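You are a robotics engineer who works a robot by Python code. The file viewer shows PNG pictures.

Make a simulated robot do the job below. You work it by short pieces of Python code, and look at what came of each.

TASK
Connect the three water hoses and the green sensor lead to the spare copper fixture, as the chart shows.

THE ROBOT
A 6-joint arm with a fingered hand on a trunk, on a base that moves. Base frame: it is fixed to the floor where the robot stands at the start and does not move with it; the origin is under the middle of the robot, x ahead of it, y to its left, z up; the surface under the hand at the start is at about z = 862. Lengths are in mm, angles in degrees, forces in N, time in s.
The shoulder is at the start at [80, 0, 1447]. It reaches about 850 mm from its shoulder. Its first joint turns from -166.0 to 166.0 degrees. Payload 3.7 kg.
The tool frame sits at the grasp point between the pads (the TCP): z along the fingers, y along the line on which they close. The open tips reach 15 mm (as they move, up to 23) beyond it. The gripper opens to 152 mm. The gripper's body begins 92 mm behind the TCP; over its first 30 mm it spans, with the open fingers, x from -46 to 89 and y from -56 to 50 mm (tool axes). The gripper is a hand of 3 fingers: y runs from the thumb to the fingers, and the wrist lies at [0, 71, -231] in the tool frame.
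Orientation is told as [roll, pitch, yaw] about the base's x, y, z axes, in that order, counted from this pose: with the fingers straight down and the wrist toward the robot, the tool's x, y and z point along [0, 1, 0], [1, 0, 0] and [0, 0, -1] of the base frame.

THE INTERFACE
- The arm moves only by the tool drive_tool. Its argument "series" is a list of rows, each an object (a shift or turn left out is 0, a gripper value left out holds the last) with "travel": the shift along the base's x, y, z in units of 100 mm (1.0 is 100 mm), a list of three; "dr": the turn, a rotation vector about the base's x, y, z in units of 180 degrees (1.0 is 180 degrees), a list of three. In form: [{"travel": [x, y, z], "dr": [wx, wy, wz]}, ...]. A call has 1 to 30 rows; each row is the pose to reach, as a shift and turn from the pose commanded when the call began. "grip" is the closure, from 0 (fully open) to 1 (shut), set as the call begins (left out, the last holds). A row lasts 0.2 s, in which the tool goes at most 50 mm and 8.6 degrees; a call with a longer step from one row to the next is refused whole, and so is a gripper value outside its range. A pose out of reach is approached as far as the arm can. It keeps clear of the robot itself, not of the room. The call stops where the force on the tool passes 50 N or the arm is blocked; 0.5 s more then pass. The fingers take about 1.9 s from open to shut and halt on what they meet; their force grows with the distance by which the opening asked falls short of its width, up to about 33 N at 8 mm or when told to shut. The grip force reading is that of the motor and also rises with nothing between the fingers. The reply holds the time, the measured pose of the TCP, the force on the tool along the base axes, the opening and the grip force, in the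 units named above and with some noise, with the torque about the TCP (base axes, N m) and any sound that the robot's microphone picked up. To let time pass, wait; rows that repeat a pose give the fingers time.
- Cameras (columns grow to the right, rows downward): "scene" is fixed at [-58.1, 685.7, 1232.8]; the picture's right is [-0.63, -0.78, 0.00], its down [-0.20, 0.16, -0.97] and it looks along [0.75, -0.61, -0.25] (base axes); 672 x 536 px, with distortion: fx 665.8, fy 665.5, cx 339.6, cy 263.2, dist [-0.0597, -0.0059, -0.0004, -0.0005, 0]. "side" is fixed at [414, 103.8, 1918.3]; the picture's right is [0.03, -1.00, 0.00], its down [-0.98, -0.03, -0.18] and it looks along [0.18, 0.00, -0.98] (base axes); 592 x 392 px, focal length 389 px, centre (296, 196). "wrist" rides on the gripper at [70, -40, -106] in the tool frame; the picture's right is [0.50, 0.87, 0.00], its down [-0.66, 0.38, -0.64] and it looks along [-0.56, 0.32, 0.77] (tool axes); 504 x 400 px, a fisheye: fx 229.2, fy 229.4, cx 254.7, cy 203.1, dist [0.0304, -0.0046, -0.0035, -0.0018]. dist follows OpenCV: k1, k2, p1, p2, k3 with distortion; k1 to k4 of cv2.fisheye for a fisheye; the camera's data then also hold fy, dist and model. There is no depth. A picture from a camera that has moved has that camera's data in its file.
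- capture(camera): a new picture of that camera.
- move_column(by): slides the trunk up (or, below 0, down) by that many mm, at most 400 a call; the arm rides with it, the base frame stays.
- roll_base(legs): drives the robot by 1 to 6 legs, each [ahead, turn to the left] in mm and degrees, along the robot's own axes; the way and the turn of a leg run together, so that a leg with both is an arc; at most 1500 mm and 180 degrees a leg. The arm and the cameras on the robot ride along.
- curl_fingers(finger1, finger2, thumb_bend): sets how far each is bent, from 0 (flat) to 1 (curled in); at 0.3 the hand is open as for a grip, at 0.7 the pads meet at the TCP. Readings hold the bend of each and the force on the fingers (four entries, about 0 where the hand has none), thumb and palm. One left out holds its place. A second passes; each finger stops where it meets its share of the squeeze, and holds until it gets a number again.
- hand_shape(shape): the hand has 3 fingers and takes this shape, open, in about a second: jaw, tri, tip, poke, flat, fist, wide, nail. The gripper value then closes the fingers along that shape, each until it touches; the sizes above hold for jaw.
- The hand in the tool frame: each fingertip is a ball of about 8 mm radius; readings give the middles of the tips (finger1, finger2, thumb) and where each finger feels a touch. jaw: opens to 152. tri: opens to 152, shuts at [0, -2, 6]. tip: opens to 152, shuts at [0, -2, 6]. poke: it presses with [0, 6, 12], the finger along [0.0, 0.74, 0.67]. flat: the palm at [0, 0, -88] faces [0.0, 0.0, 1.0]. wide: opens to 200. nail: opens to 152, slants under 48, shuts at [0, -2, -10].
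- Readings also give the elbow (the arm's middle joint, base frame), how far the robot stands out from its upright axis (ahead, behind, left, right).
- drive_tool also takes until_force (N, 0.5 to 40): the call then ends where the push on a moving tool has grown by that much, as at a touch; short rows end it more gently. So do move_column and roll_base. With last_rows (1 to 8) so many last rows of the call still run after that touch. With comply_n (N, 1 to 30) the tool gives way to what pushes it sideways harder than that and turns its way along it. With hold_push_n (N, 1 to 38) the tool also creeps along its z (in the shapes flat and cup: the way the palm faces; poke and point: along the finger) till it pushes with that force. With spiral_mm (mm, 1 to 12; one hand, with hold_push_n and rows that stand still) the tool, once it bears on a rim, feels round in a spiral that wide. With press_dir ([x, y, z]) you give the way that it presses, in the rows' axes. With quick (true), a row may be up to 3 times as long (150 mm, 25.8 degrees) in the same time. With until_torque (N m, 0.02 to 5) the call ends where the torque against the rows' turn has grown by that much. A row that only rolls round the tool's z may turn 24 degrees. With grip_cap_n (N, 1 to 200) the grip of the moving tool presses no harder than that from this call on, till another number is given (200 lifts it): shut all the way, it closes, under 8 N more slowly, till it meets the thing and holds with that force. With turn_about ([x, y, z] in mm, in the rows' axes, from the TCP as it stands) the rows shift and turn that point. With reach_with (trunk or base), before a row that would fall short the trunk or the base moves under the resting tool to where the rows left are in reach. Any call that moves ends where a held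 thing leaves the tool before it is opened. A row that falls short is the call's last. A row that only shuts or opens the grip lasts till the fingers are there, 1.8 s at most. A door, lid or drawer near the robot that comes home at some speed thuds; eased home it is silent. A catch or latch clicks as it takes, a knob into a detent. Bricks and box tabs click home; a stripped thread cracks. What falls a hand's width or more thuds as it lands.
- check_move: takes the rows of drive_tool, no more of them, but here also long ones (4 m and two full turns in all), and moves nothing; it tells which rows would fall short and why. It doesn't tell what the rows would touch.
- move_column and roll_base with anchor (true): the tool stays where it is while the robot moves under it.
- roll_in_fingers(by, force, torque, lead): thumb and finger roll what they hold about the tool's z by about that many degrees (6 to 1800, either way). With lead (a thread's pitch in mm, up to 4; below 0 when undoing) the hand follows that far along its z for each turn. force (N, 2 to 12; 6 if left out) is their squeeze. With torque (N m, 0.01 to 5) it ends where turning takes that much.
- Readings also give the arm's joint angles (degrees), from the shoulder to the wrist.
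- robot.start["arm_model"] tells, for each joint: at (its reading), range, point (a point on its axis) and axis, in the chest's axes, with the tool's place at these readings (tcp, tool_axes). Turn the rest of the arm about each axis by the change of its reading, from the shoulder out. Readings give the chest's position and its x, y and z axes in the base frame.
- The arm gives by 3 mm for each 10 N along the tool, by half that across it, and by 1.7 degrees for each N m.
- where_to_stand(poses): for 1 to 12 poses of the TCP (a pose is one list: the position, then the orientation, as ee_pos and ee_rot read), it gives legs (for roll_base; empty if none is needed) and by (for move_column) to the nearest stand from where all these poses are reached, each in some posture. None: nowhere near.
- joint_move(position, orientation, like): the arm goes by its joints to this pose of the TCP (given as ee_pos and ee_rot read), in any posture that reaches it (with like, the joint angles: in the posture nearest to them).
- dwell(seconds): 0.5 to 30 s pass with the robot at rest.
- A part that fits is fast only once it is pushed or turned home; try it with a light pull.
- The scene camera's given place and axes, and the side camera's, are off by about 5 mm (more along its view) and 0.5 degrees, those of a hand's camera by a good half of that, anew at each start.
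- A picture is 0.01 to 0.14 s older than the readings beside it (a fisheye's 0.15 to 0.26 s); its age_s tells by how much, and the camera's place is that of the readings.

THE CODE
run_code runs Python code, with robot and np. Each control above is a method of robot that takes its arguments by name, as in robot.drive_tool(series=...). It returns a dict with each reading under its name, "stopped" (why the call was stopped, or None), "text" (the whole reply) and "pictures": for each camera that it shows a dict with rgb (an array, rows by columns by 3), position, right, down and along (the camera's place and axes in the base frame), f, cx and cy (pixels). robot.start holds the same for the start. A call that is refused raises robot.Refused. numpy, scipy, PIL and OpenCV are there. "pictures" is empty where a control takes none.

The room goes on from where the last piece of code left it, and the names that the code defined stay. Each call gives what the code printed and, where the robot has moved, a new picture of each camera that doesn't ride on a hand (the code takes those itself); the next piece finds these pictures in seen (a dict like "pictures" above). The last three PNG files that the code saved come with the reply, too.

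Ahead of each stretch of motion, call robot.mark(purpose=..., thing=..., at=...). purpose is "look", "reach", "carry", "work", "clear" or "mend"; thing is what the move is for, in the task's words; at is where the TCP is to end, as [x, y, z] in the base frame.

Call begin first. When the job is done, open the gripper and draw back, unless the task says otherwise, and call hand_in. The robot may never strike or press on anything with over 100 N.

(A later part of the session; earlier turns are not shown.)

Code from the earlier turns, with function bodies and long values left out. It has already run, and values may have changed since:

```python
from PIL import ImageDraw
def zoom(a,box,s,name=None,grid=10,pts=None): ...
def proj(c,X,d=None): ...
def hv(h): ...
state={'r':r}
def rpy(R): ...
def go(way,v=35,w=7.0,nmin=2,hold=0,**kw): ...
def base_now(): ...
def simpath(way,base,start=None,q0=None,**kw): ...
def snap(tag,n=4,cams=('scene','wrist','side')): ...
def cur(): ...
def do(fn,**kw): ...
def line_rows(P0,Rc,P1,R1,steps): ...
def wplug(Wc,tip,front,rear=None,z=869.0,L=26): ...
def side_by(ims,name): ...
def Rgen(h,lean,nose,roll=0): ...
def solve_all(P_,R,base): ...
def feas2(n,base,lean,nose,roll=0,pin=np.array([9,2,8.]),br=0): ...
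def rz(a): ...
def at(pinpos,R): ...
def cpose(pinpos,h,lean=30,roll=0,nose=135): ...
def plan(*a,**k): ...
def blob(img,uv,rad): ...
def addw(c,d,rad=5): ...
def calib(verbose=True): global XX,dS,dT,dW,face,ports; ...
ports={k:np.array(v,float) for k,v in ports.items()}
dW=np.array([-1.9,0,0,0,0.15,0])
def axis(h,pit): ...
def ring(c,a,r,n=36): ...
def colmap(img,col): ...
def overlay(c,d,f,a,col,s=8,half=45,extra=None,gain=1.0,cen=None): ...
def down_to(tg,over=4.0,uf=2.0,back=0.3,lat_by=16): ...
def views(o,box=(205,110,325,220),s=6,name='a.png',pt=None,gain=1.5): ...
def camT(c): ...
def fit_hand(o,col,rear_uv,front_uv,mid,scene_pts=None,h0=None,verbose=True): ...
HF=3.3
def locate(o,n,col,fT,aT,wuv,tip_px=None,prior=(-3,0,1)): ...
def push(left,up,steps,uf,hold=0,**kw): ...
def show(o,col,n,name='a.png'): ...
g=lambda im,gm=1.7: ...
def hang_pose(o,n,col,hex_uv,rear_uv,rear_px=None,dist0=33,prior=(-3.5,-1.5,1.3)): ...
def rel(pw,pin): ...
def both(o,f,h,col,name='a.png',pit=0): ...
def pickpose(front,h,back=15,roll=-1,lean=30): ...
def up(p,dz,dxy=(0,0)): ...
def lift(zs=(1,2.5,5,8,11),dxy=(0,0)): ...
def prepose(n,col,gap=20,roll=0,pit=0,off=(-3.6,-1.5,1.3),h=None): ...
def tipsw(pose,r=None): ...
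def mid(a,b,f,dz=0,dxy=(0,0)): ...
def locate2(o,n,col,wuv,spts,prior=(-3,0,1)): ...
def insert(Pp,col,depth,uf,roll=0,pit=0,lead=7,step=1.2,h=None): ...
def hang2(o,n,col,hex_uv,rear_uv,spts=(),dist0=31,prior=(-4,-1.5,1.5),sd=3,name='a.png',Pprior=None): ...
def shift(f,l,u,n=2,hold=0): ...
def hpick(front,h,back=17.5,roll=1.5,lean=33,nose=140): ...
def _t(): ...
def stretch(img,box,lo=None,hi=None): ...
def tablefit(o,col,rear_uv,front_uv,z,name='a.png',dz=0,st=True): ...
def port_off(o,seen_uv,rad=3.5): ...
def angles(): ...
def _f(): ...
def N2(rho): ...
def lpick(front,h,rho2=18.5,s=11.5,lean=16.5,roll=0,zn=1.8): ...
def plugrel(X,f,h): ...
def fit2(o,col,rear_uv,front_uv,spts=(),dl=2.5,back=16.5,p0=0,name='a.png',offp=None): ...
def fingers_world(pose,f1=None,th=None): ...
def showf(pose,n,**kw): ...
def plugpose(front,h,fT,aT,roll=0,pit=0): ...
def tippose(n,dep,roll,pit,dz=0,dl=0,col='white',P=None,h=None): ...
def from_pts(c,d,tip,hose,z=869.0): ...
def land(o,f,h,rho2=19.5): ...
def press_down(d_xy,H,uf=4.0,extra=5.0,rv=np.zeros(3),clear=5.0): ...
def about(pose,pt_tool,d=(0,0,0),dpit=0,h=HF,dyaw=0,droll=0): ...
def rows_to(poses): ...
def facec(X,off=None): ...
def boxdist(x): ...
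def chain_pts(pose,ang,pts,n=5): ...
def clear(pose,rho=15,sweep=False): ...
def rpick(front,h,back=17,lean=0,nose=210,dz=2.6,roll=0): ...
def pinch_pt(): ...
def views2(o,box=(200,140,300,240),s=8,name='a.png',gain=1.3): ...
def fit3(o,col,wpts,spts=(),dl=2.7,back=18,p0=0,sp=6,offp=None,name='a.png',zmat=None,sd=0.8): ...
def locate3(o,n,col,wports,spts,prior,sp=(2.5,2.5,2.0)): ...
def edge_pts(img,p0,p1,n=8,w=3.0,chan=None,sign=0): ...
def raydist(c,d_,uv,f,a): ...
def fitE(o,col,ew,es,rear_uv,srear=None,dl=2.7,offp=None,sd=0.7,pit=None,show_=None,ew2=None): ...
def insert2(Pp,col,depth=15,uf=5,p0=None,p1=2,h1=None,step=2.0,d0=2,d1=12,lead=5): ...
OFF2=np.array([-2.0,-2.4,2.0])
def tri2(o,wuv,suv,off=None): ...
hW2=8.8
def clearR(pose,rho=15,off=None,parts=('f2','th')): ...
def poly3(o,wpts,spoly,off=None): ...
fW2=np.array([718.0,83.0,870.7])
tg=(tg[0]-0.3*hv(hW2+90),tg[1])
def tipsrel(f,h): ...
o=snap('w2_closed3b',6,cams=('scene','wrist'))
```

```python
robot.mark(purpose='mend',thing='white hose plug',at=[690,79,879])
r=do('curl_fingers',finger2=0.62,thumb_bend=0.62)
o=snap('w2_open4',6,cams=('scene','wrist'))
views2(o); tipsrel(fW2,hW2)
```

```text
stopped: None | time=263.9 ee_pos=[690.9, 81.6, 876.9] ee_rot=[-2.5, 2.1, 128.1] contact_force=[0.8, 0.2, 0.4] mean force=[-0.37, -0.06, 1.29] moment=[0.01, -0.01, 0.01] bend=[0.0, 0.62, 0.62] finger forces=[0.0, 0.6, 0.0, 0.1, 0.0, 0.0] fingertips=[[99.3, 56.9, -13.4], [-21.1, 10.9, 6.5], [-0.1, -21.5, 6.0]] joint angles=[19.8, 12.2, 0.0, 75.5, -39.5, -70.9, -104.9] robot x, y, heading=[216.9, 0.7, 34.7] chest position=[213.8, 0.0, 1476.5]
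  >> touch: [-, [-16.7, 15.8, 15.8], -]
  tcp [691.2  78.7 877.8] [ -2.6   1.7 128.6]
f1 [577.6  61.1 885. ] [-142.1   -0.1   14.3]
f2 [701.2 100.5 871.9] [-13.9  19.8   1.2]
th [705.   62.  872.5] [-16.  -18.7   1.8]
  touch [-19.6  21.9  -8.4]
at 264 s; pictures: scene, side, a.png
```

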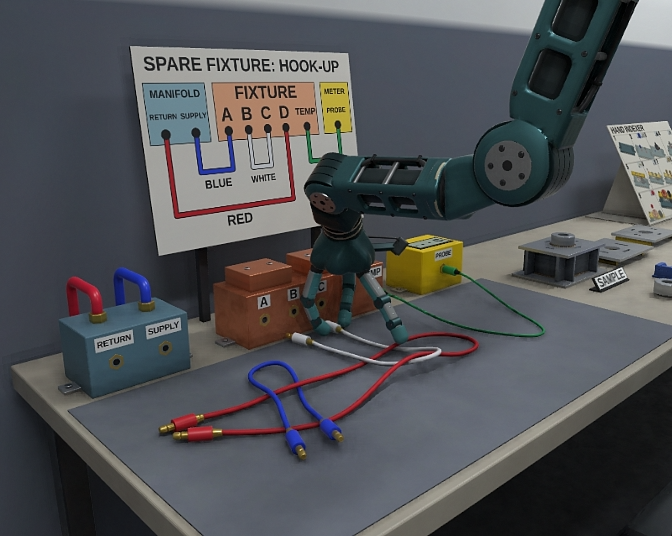

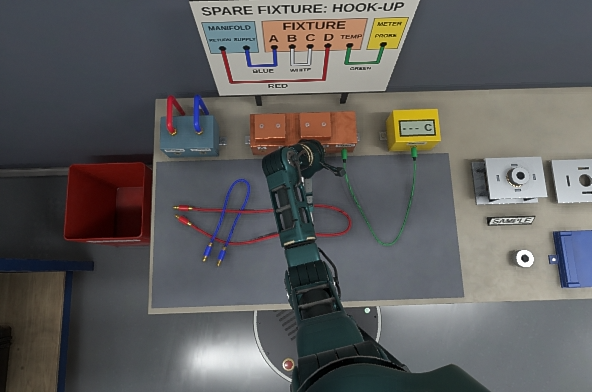

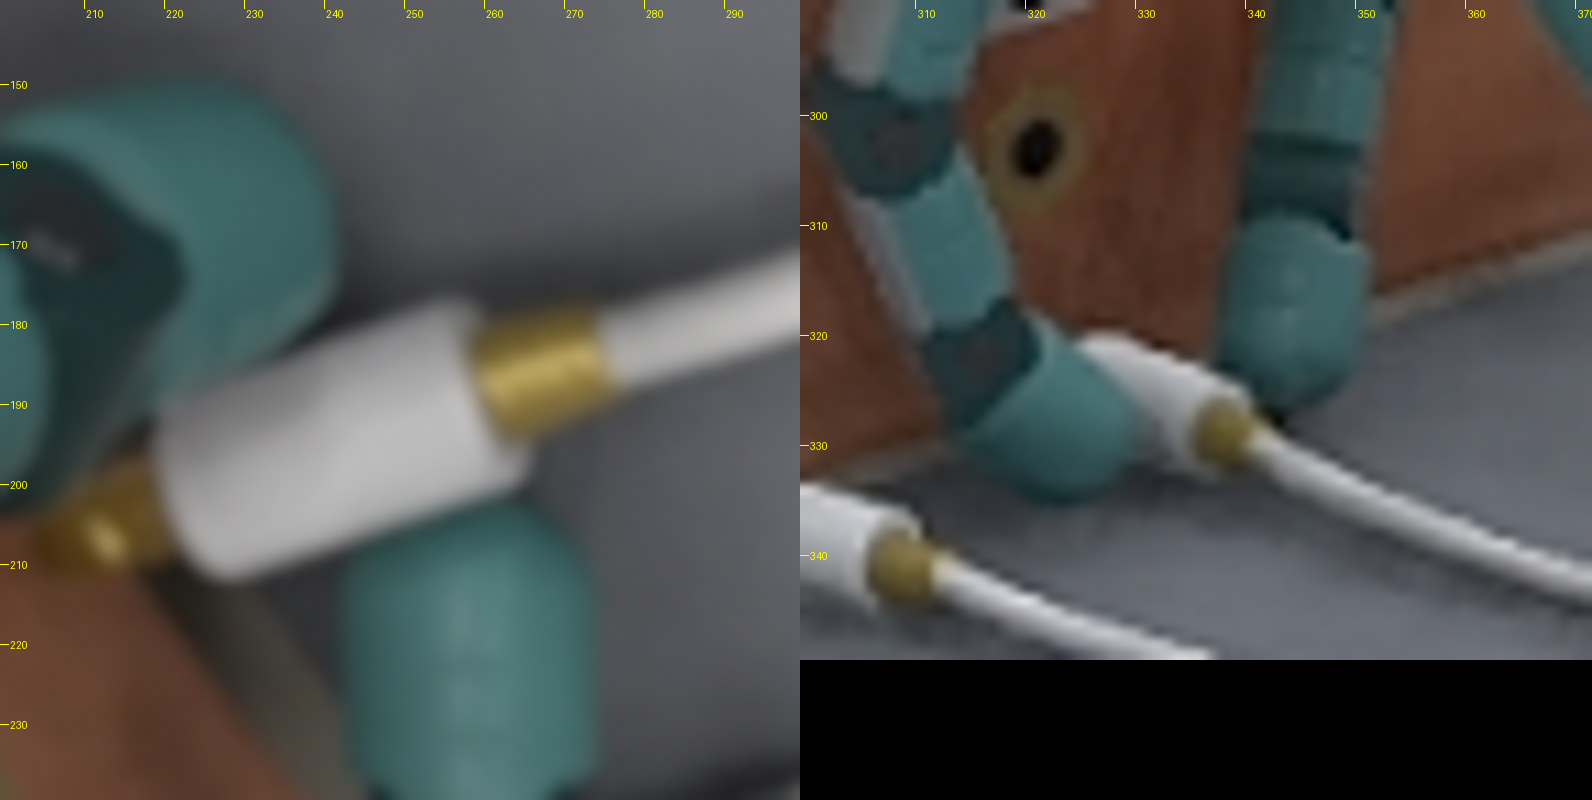

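```python
fW2,hW2=tablefit(o,'white',(261.3,187.3),(223.3,201.0),870.3,name='b.png',st=False)
P_,R_=cur(); tg=rpick(fW2,hW2+1.5,back=20.3,lean=3); tg=(tg[0]-0.3*hv(hW2+90),tg[1]); tg[0][2]=P_[2]+1.2
print(tg[0]-P_)
robot.mark(purpose='reach',thing='white hose plug',at=tg[0].round(0).tolist())
r=do('drive_tool',series=rows_to([mid(cur(),tg,0.4,dz=1.0),tg]))
tipsrel(fW2,hW2)
```

```text
front [718.9  84.5 870.3] heading 4.2 length 27.6
[-0.   2.7  1.2]
stopped: None | time=264.8 ee_pos=[690.4, 83.8, 879.1] ee_rot=[-2.6, 1.8, 125.2] contact_force=[0.0, -0.1, 0.6] moment=[0.01, 0.01, 0.01] bend=[0.0, 0.62, 0.61] finger forces=[0.1, 0.0, 0.0, 0.1, 0.0, 0.0] fingertips=[[99.3, 56.9, -13.4], [-20.0, 11.9, 6.0], [-0.4, -24.1, 5.8]] joint angles=[19.3, 12.9, 0.0, 74.9, -39.9, -73.1, -102.2] robot x, y, heading=[216.9, 0.7, 34.7] chest position=[213.7, -0.1, 1476.5]
  >> joints allow a turn about the tool's z of: [290.0, -50.0]
  tcp [690.1  81.2 879.3] [ -2.7   1.5 125.9]
f1 [575.8  69.  886.5] [-143.9   -4.9   16.2]
f2 [699.7 102.6 873.9] [-17.9  19.5   3.6]
th [704.9  61.9 874.1] [-15.7 -21.4   3.8]
at 265 s; pictures: scene, side, b.png
```

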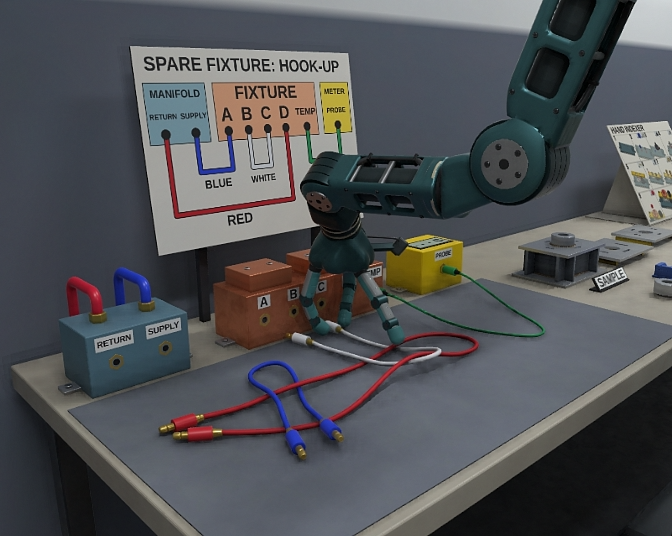

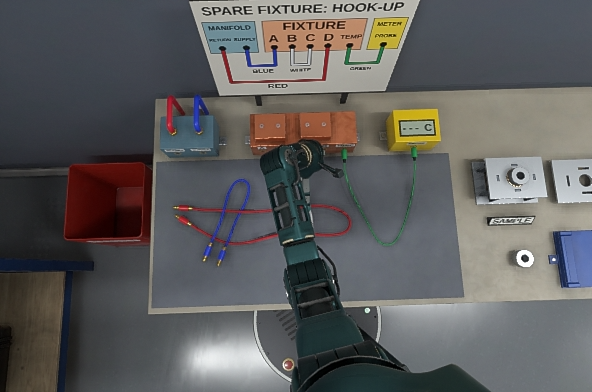

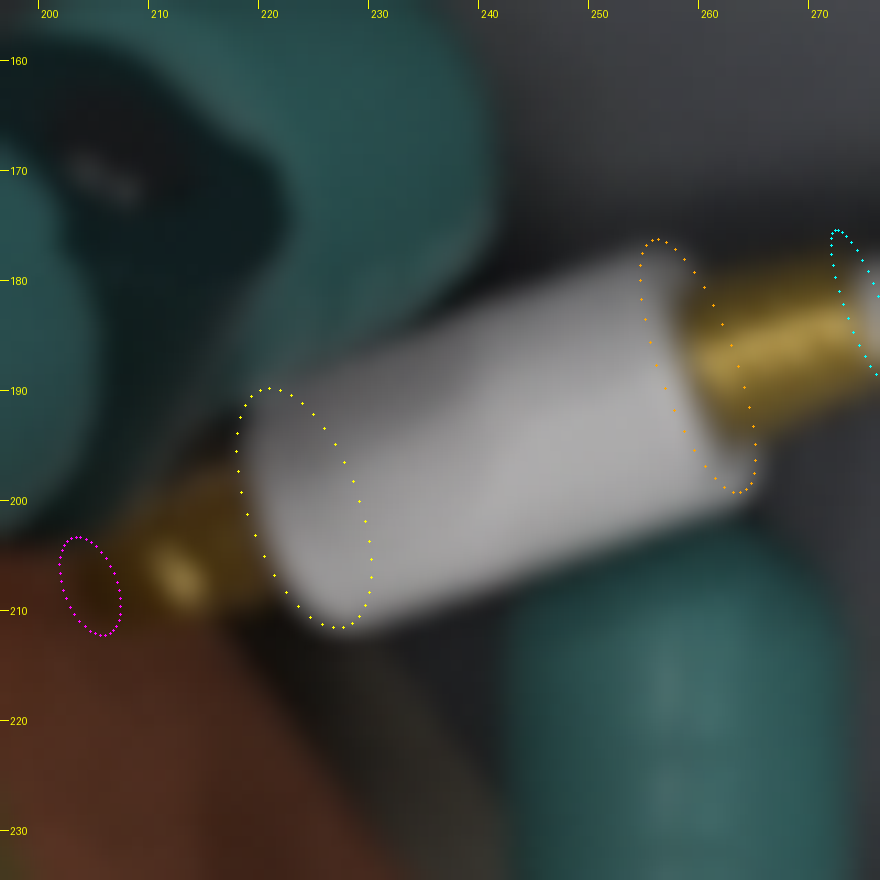

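```python
r=do('drive_tool',series=[{'travel':[0,0.004,-0.006]}])
r=do('curl_fingers',finger2=0.675,thumb_bend=0.675)
o=snap('w2_closed4',5,cams=('scene','wrist'))
views2(o); tipsrel(fW2,hW2)
```

```text
stopped: None | time=265.1 ee_pos=[690.2, 84.3, 879.1] ee_rot=[-2.6, 1.8, 125.2] contact_force=[0.0, -0.2, 0.2] moment=[0.0, -0.01, 0.02] bend=[0.0, 0.62, 0.61] finger forces=[0.0, 0.0, 0.0, 0.0, 0.0, 0.0] fingertips=[[99.3, 56.9, -13.4], [-20.0, 11.9, 6.0], [-0.4, -24.1, 5.8]] joint angles=[19.2, 12.9, 0.0, 74.8, -40.0, -73.1, -102.2] robot x, y, heading=[216.8, 0.7, 34.7] chest position=[213.6, -0.1, 1476.5]
  >> joints allow a turn about the tool's z of: [290.0, -50.0]
  tcp [689.9  81.7 879.1] [ -2.7   1.6 125.9]
stopped: None | time=266.4 ee_pos=[692.4, 84.7, 879.2] ee_rot=[-2.6, 2.0, 125.1] contact_force=[0.6, 0.7, 2.3] mean force=[0.02, 0.06, 1.57] moment=[-0.02, -0.03, 0.0] bend=[0.0, 0.66, 0.67] finger forces=[0.0, 8.9, 0.0, 0.0, 8.1, 0.0] fingertips=[[99.3, 56.9, -13.4], [-13.3, 6.9, 7.2], [-0.6, -14.7, 7.5]] joint angles=[19.2, 12.9, 0.0, 74.8, -40.0, -73.0, -102.1] robot x, y, heading=[216.9, 0.7, 34.7] chest position=[213.5, 0.0, 1476.5]
  >> touch: [-, [-10.1, 3.1, 7.9], [-2.8, -9.5, 7.5]]
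  tcp [691.   81.8 879.6] [ -2.7   1.6 125.9]
f1 [576.6  69.5 886.7] [-143.    -4.5   16.4]
f2 [698.1  95.2 872.8] [-20.   12.3   2.5]
th [700.5  70.3 872.6] [-19.4 -12.8   2.3]
  touch [-20.7   7.3   1.8]
  touch [-20.3  -7.2   2.2]
at 266 s; pictures: scene, side, a.png
```

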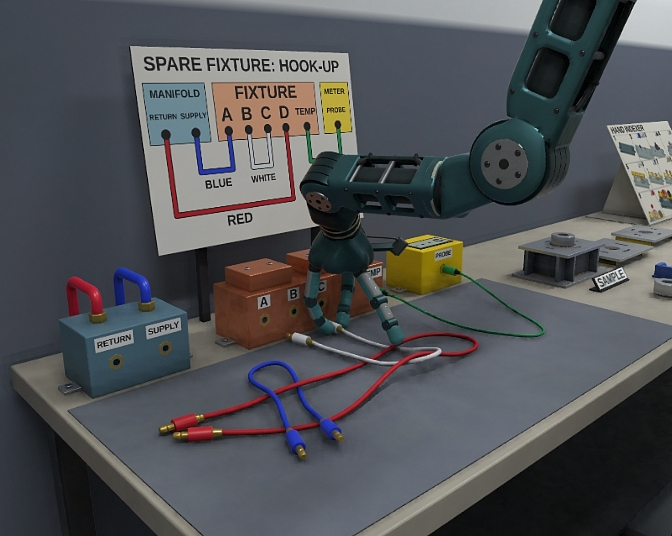

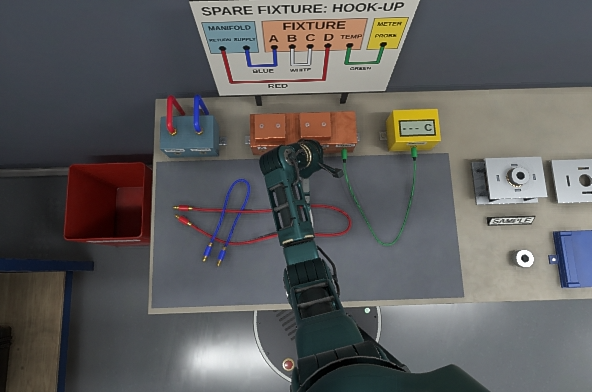

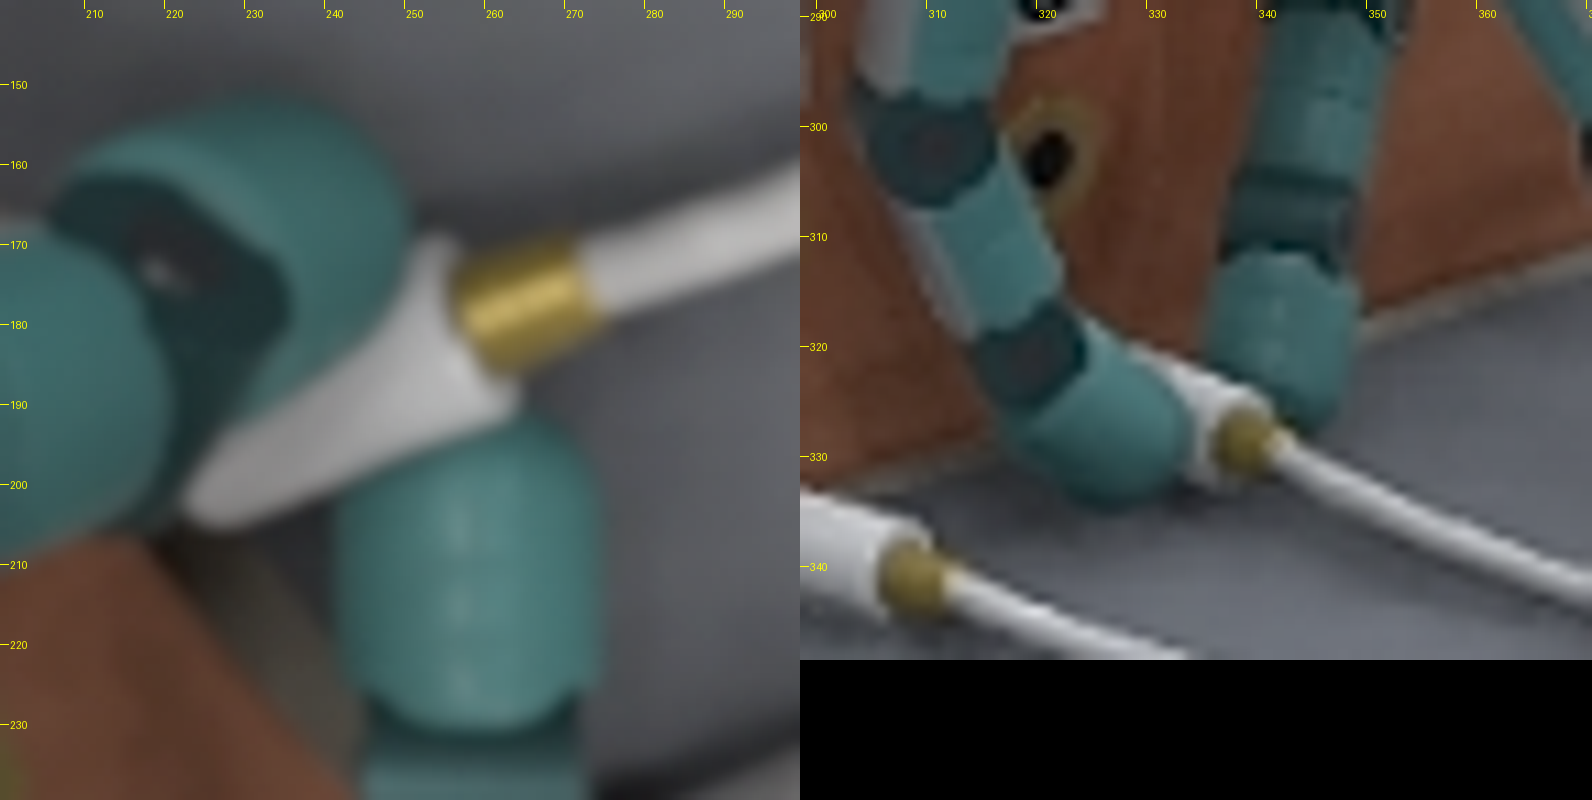

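```python
ew=edge_pts(o['wrist']['rgb'],(229,205),(261,192),n=12)
fT,aT,offS=fitE(o,'white',ew,None,(258.8,179.8),(341.0,328.8),dl=2.4,pit=0)
PC=ports['C']+OFF2; print(PC)
pre=tippose('C',-7,0,7,P=PC,h=4.0,dz=0.8)
c0=cur(); pp=pinch_pt()
w1=about(c0,pp,d=(-2.5,0,3.5),dpit=0.8,h=4); w2=mid(c0,pre,0.5,dxy=(-2,0))
way=[w1,w2,pre]
print(simpath(way,base_now(),v=8,w=3)[0],pre[0],rpy(pre[1]),clearR(pre))
robot.mark(purpose='carry',thing='white hose plug to port C',at=pre[0].round(0).tolist())
r=go(way,v=8,w=3)
o=snap('w2_pre4',4,cams=('scene','wrist'))
views2(o,box=(135,135,300,265),s=6)
```

```text
front [718.   83.7 869.9] head 5.1 pitch -0.0 off [ 3.7  3.5 -0.4] dr -0.3 tool [-22.5 -14.   11.2] rms 0.59 [-0.1  0.6 -1.  -0.  -0.1  0.7  0.5  0.6 -0.   0.4] pinch behind front 18.6 rel lean 3.2 nose 210.8
[733.4  82.  900.8]
[41, 41, 41, 41] [682.6  79.  906. ] [ -8.8   5.2 124.4] {'f2': 26.3, 'th': 24.3}
stopped: None | time=267.6 ee_pos=[682.8, 81.2, 905.4] ee_rot=[-8.4, 5.4, 123.7] contact_force=[0.3, 0.7, 0.3] moment=[0.0, -0.01, -0.04] bend=[0.0, 0.67, 0.67] finger forces=[0.0, 7.6, 0.0, 0.1, 7.5, 0.1] fingertips=[[99.3, 56.9, -13.4], [-13.3, 6.9, 7.2], [-0.1, -15.1, 6.1]] joint angles=[18.3, 6.6, 0.0, 87.6, -41.7, -74.5, -100.5] robot x, y, heading=[216.8, 0.7, 34.7] chest position=[213.3, -0.2, 1476.5]
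  >> touch: [-, [-9.7, 2.4, 7.8], [-3.3, -9.8, 8.6]]
  >> joints allow a turn about the tool's z of: [80.0, -50.0]
  tcp [681.2  79.3 904.5] [ -8.4   4.9 124.3]
at 268 s; pictures: scene, side, a.png
```

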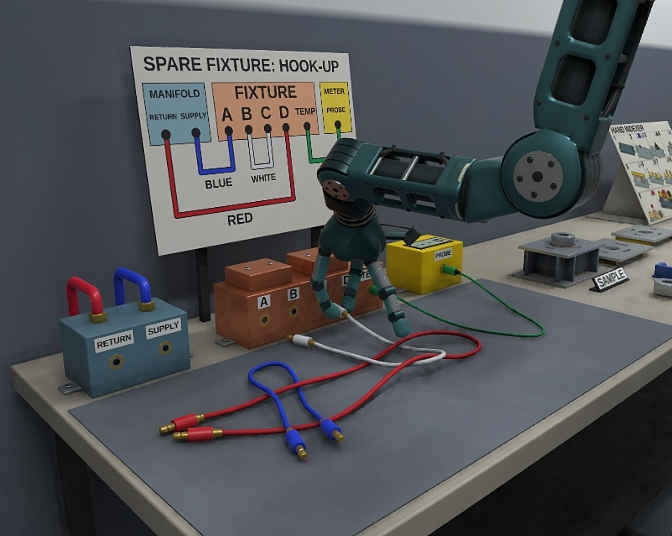

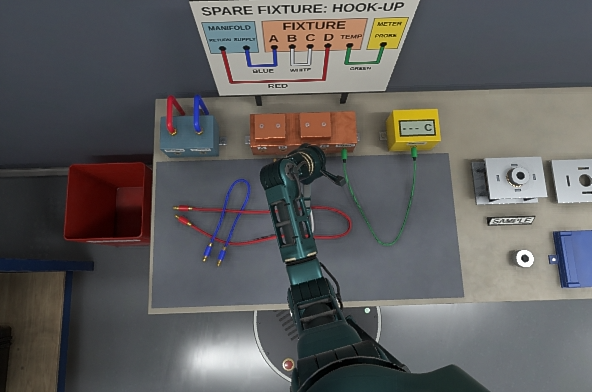

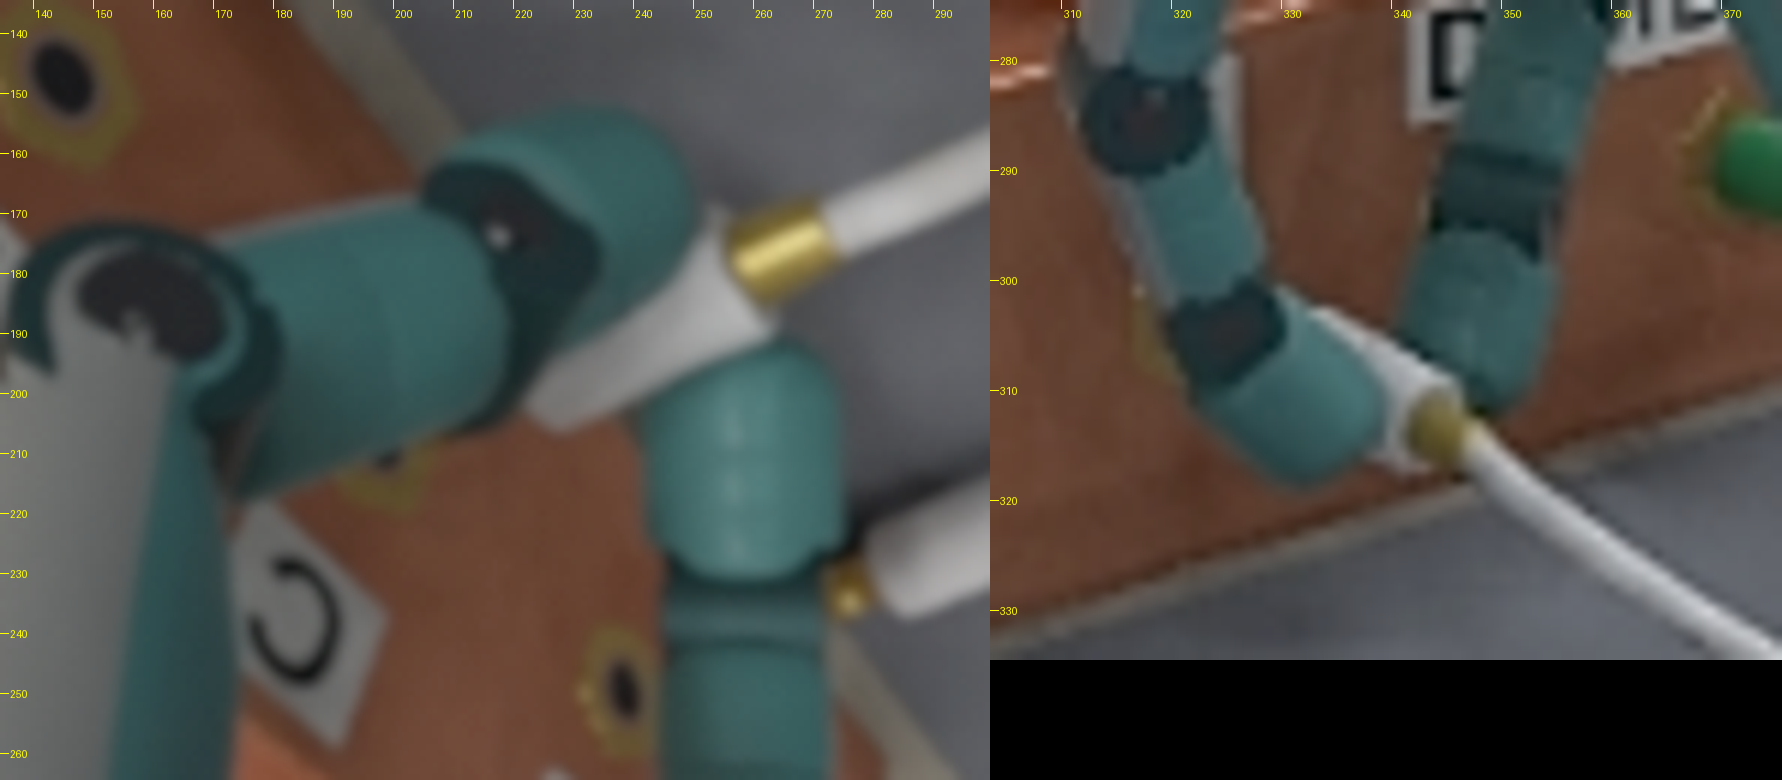

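```python
c=o['wrist']
ew=edge_pts(c['rgb'],(230,205),(261,191.3),n=12); es=edge_pts(o['scene']['rgb'],(334.5,303.2),(344,308.3),n=8,w=2)
print(np.polyfit(ew[:,0],ew[:,1],1),np.polyfit(es[:,0],es[:,1],1))
fT,aT,offS=fitE(o,'white',ew,es,(258.5,178.5),(346.6,314.2),dl=2.4,show_='a.png')
wp={'D':(blob(c['rgb'],(145,147.5),5),.6),'B':(blob(c['rgb'],(238.5,249.7),3.5),.6)}; print(wp)
P1,d1=locate3(o,'C','white',wp,[],OFF2,sp=(1.5,1.5,1.2))
P2,d2=locate3(o,'C','white',wp,[(-36,(346.6,314.2))],OFF2,sp=(1.5,1.5,1.2))
```

```text
[ -0.5 316.8] [  0.5 139.5]
front [708.6  81.  898.8] head 6.7 pitch 7.7 off [3.9 3.5 0.1] dr -0.4 tool [-22.3 -13.5  10.2] rms 0.69 [ 0.1  0.8 -1.4 -0.2  0.3  0.7  0.4  0.8  0.1  0.7] pinch behind front 18.2 rel lean 1.9 nose 208.0
{'D': (array([145.1, 147.8]), 0.6), 'B': (array([238.7, 249.9]), 0.6)}
offset [-2.8 -2.   1.3] port [732.6  82.4 900.1] ahead 8.2 left -0.9 up -0.9 [-0.6  0.3 -0.6  0.  -0.2 -0.3  0.4]
offset [-3.1 -2.2  1.2] port [732.3  82.2 900. ] ahead 8.0 left -1.0 up -1.0 [-0.7  0.2 -0.7  0.3 -0.9  0.   0.1  1.8  2. ]
at 268 s; pictures: a.png
```

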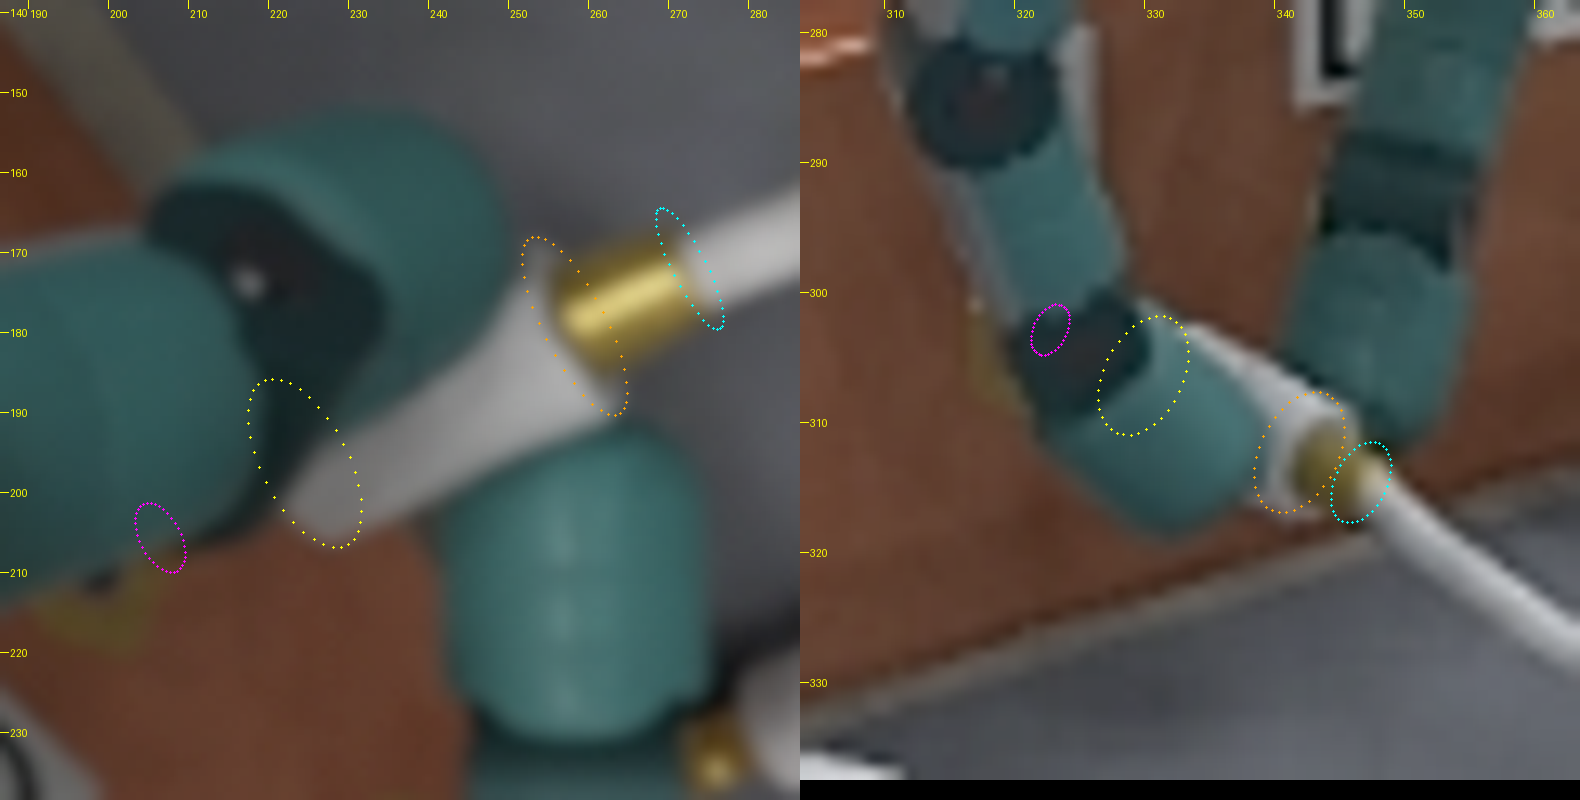

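```python
PC=P1.copy()
for dep,pit in [(10,4),(12,4),(13,4),(14,4),(14,5),(16,4)]:
    p=plugpose(PC+hv(HF)*dep-axis(4.5,pit)*16,4.5,fT,aT,0,pit); print(dep,pit,clearR(p,15,off=d1))
robot.mark(purpose='work',thing='white hose plug into port C',at=(cur()[0]+hv(HF)*21+[0,0,2]).round(0).tolist())
r=insert2(PC,'white',depth=12.6,uf=6,p1=4,h1=4.5,step=2.15,d0=1,d1=9,lead=5)
o=snap('w2_in4',2,cams=('scene','wrist'))
views2(o,box=(135,135,300,265),s=6)
```

```text
10 4 {'f2': 4.1, 'th': 5.1}
12 4 {'f2': 2.2, 'th': 3.2}
13 4 {'f2': 1.3, 'th': 2.2}
14 4 {'f2': 0.3, 'th': 1.2}
14 5 {'f2': 0.9, 'th': 1.9}
16 4 {'f2': -1.7, 'th': -0.7}
stopped: stopped in row 10: the force on the tool changed by as much as was asked; the commanded pose now lies on the row's line, as far along as the tool got | time=270.2 ee_pos=[699.0, 81.5, 906.0] ee_rot=[-5.0, 3.8, 122.1] contact_force=[-1.6, 0.8, 0.4] moment=[-0.01, 0.02, 0.01] bend=[0.0, 0.66, 0.67] finger forces=[0.0, 3.2, 0.0, 0.0, 3.3, 0.0] fingertips=[[99.3, 56.9, -13.4], [-13.6, 7.1, 5.9], [0.3, -13.8, 7.2]] joint angles=[18.7, 12.1, 0.0, 81.1, -41.4, -77.5, -101.1] robot x, y, heading=[216.9, 0.7, 34.7] chest position=[213.3, -0.3, 1476.5]
  >> touch: [-, [-11.1, 3.3, 8.5], [-3.5, -9.3, 8.8]]
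  >> joints allow a turn about the tool's z of: [80.0, -50.0]
  >> stopped in row 10: the force on the tool changed by as much as was asked; the commanded pose now lies on the row's line, as far along as the tool got
  tcp [696.7  81.3 905.7] [ -5.1   3.5 122.7]
tip depth 7.1 left 0.5 up -0.5
at 270 s; pictures: scene, side, a.png
```

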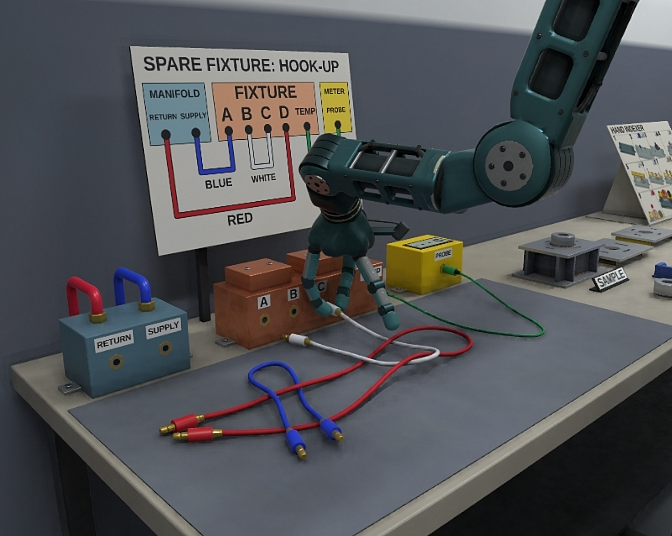

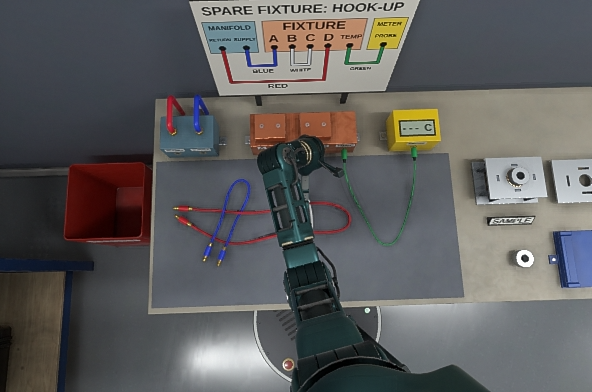

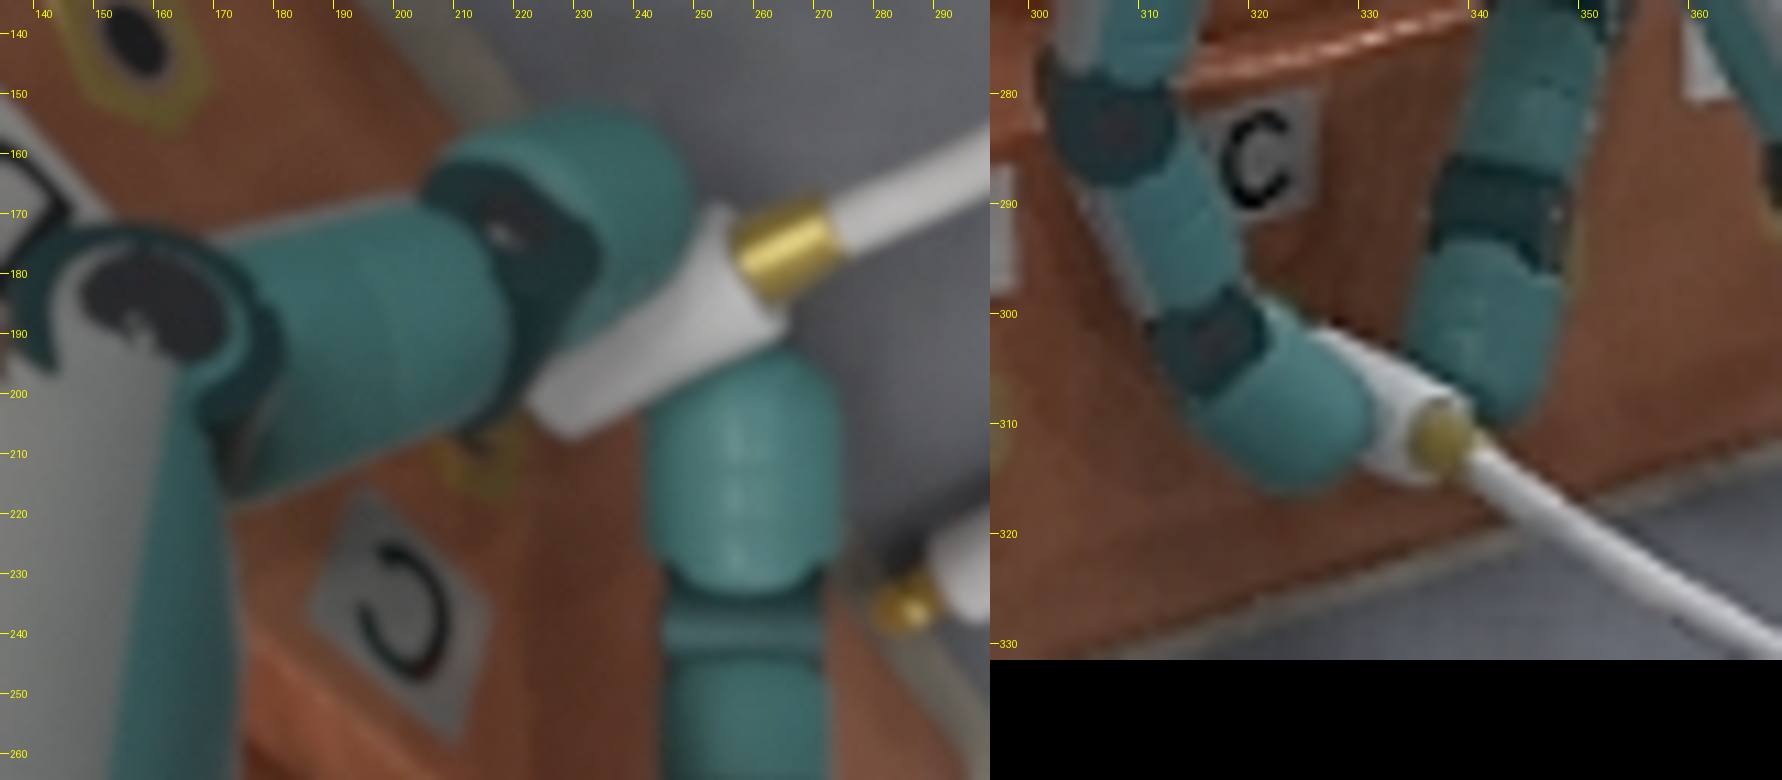

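```python
o=snap('w2_in4b',8,cams=('scene','wrist')); c=o['wrist']
ew=edge_pts(c['rgb'],(232,206.5),(263,191.5),n=12); es=edge_pts(o['scene']['rgb'],(327,301.8),(337,306.6),n=8,w=2)
print(np.polyfit(ew[:,0],ew[:,1],1).round(3).tolist(),np.polyfit(es[:,0],es[:,1],1).round(3).tolist())
fT2,aT2,offS=fitE(o,'white',ew,es,(259.6,178.7),(340.2,312.0),dl=2.8,show_='a.png')
fTs,aTs=fT,aT; fT,aT=fT2,aT2
wp={'D':(blob(c['rgb'],(157,141.5),5),.6),'C':((213.5,205.5),1.5)}; print(wp)
P1,d1=locate3(o,'C','white',wp,[],np.array([-2.6,-2.1,1.5]),sp=(1,1,0.8))
a=zoom((255*(c['rgb']/255.)**(1/1.8)).astype(np.uint8),(195,185,240,225),22,grid=5); dr=ImageDraw.Draw(a)
for rr in (3.8,9.7):
    for p in (proj(c,ring(P1,hv(HF),rr),dW)-[194.5,184.5])*22: dr.ellipse([p[0]-2,p[1]-2,p[0]+2,p[1]+2],fill='yellow')
a.save('b.png')
```

```text
[-0.51, 324.902] [0.459, 151.375]
front [723.2  82.9 898.5] head 5.6 pitch 5.4 off [ 2.9  2.9 -1. ] dr -0.3 tool [-22.4 -12.4  10.1] rms 0.58 [ 0.1  0.7 -1.3 -0.1  0.3  0.4  0.2  0.4  0.2  0.5] pinch behind front 18.1 rel lean 0.8 nose 207.2
{'D': (array([157.1, 141.2]), 0.6), 'C': ((213.5, 205.5), 1.5)}
offset [-1.9 -1.5  2.2] port [733.5  82.9 901. ] ahead -5.7 left -1.2 up 1.0 [ 0.7  0.6  0.8  0.3 -0.2 -0.4 -0.8]
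at 270 s; pictures: a.png, b.png
```

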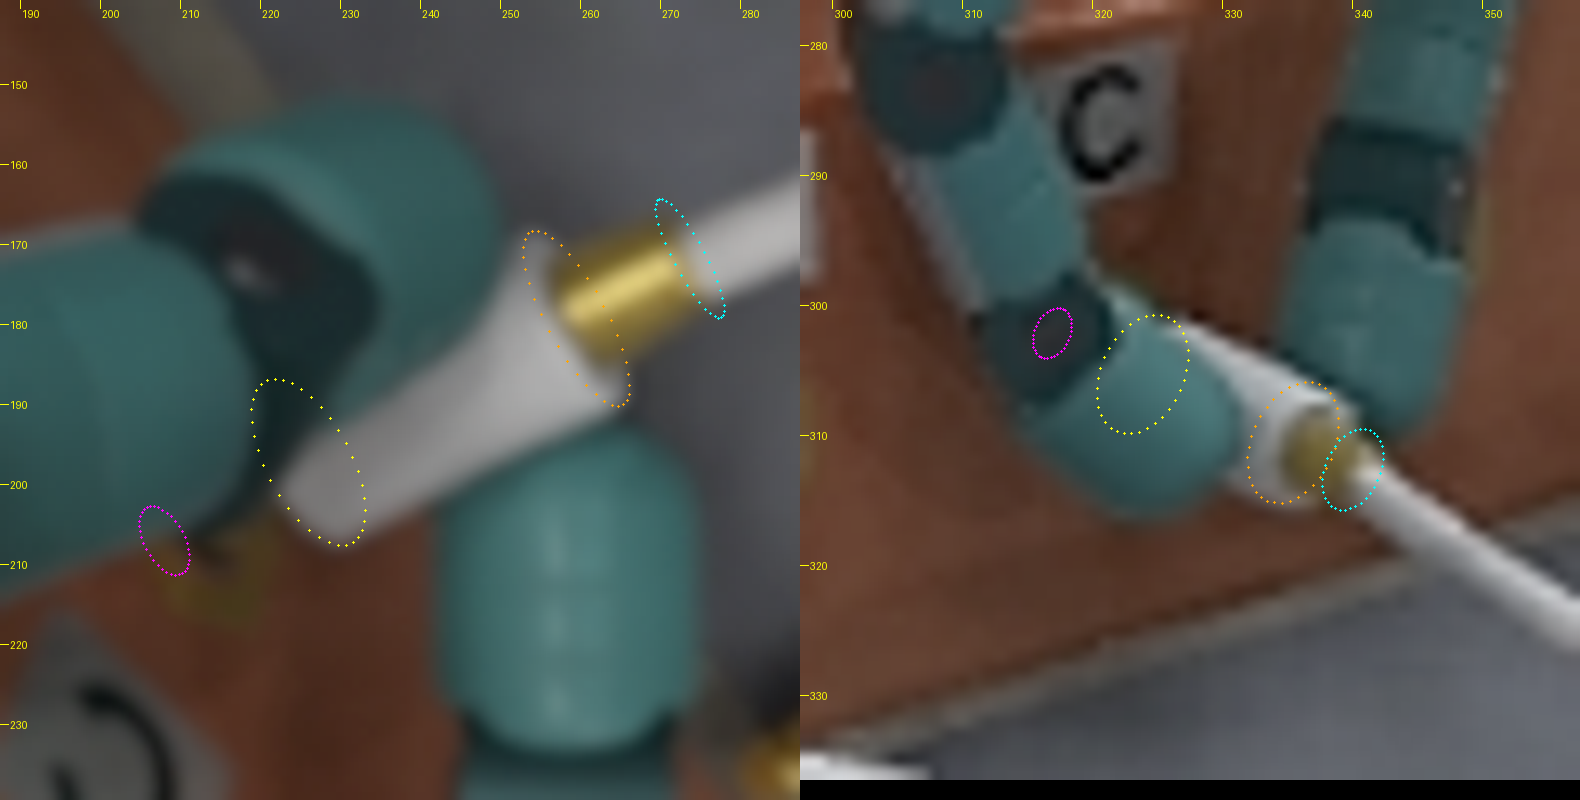

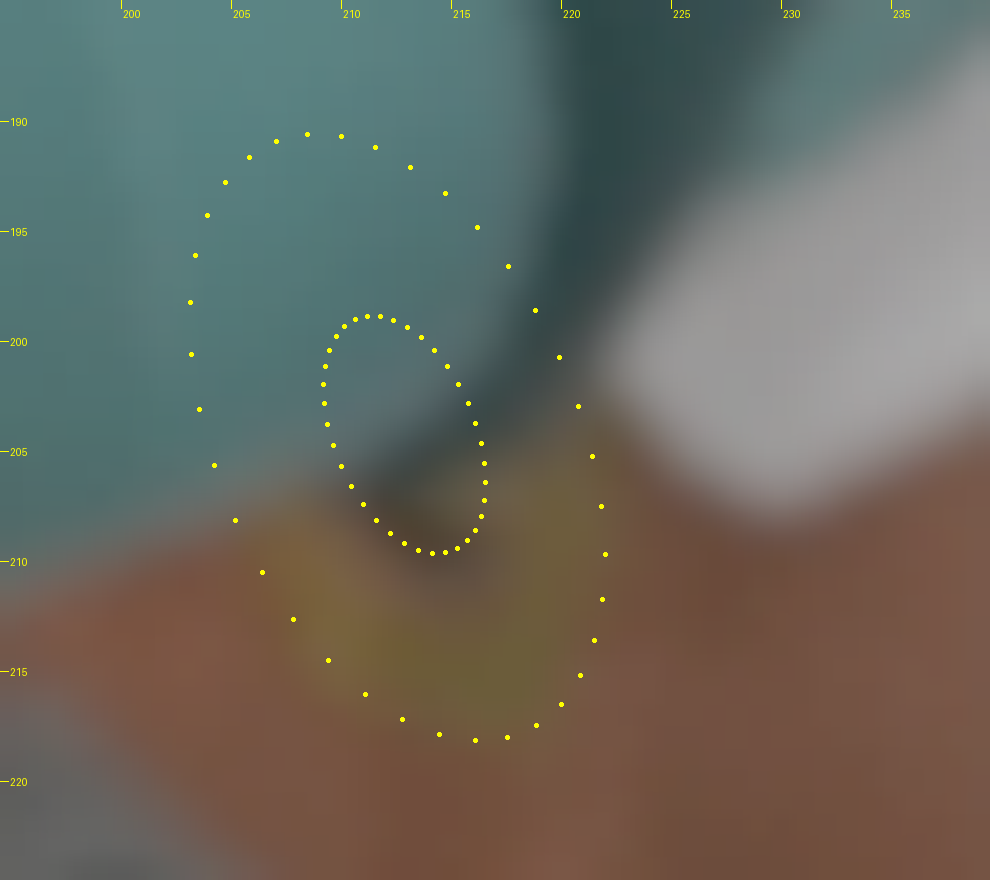

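```python
robot.mark(purpose='work',thing='white hose plug into port C',at=(cur()[0]+hv(HF)*6+[0,0,3.4]).round(0).tolist())
r=do('curl_fingers',finger2=0.69,thumb_bend=0.69)
ff=r['finger forces']
if min(ff[1],ff[4])>2:
    c0=cur(); pp=pinch_pt()+[0,0,3]
    ps=[about(c0,pp,d=hv(HF)*s_+np.array([0,0,z_]),dpit=a_) for s_,z_,a_ in [(0,1.3,-1),(0.2,2.6,-2),(0.8,3.4,-2.5),(2,3.5,-2.5),(3.2,3.5,-2.5),(4.4,3.5,-2.5),(5.6,3.5,-2.5),(6.5,3.5,-2.5)]]
    print(clearR(ps[-1],15,off=d1))
    r=do('drive_tool',series=rows_to(ps),until_force=5)
o=snap('w2_in5',2,cams=('scene','wrist'))
views2(o,box=(135,135,300,265),s=6)
```

```text
stopped: None | time=271.4 ee_pos=[696.5, 82.7, 906.5] ee_rot=[-5.0, 3.8, 122.2] contact_force=[-1.7, 0.9, 1.8] mean force=[-1.56, -0.12, 1.08] moment=[0.02, 0.02, 0.11] bend=[0.0, 0.65, 0.69] finger forces=[0.1, 15.3, 0.0, 0.0, 13.7, 0.1] fingertips=[[99.3, 56.9, -13.4], [-13.9, 8.3, 10.4], [-0.3, -9.9, 6.5]] joint angles=[18.6, 12.1, 0.0, 81.2, -41.3, -77.5, -101.2] robot x, y, heading=[216.9, 0.7, 34.7] chest position=[213.9, -0.1, 1476.3]
  >> touch: [-, [-10.8, 3.8, 12.0], [-2.8, -6.1, 8.5]]
  tcp [697.4  81.7 906.3] [ -5.2   3.6 122.7]
{'f2': -0.3, 'th': 0.4}
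stopped: stopped in row 6: the force on the tool changed by as much as was asked; the commanded pose now lies on the row's line, as far along as the tool got | time=273.2 ee_pos=[698.2, 81.8, 909.1] ee_rot=[-2.8, 2.2, 122.1] contact_force=[-1.0, -0.6, -0.7] moment=[-0.04, 0.04, 0.01] bend=[0.0, 0.65, 0.69] finger forces=[0.0, 12.3, 0.0, 0.1, 14.1, 0.0] fingertips=[[99.3, 56.9, -13.4], [-13.1, 6.9, 9.3], [-0.1, -8.8, 5.7]] joint angles=[19.2, 14.0, 0.0, 79.9, -40.0, -79.7, -103.4] robot x, y, heading=[216.9, 0.7, 34.7] chest position=[214.4, -0.3, 1476.3]
  >> touch: [-, [-11.0, 3.2, 12.0], [-3.7, -7.7, 13.8]]
  >> joints allow a turn about the tool's z of: [80.0, -50.0]
  >> stopped in row 6: the force on the tool changed by as much as was asked; the commanded pose now lies on the row's line, as far along as the tool got
  tcp [697.2  82.6 910.3] [ -2.9   1.9 122.6]
at 273 s; pictures: scene, side, a.png
```

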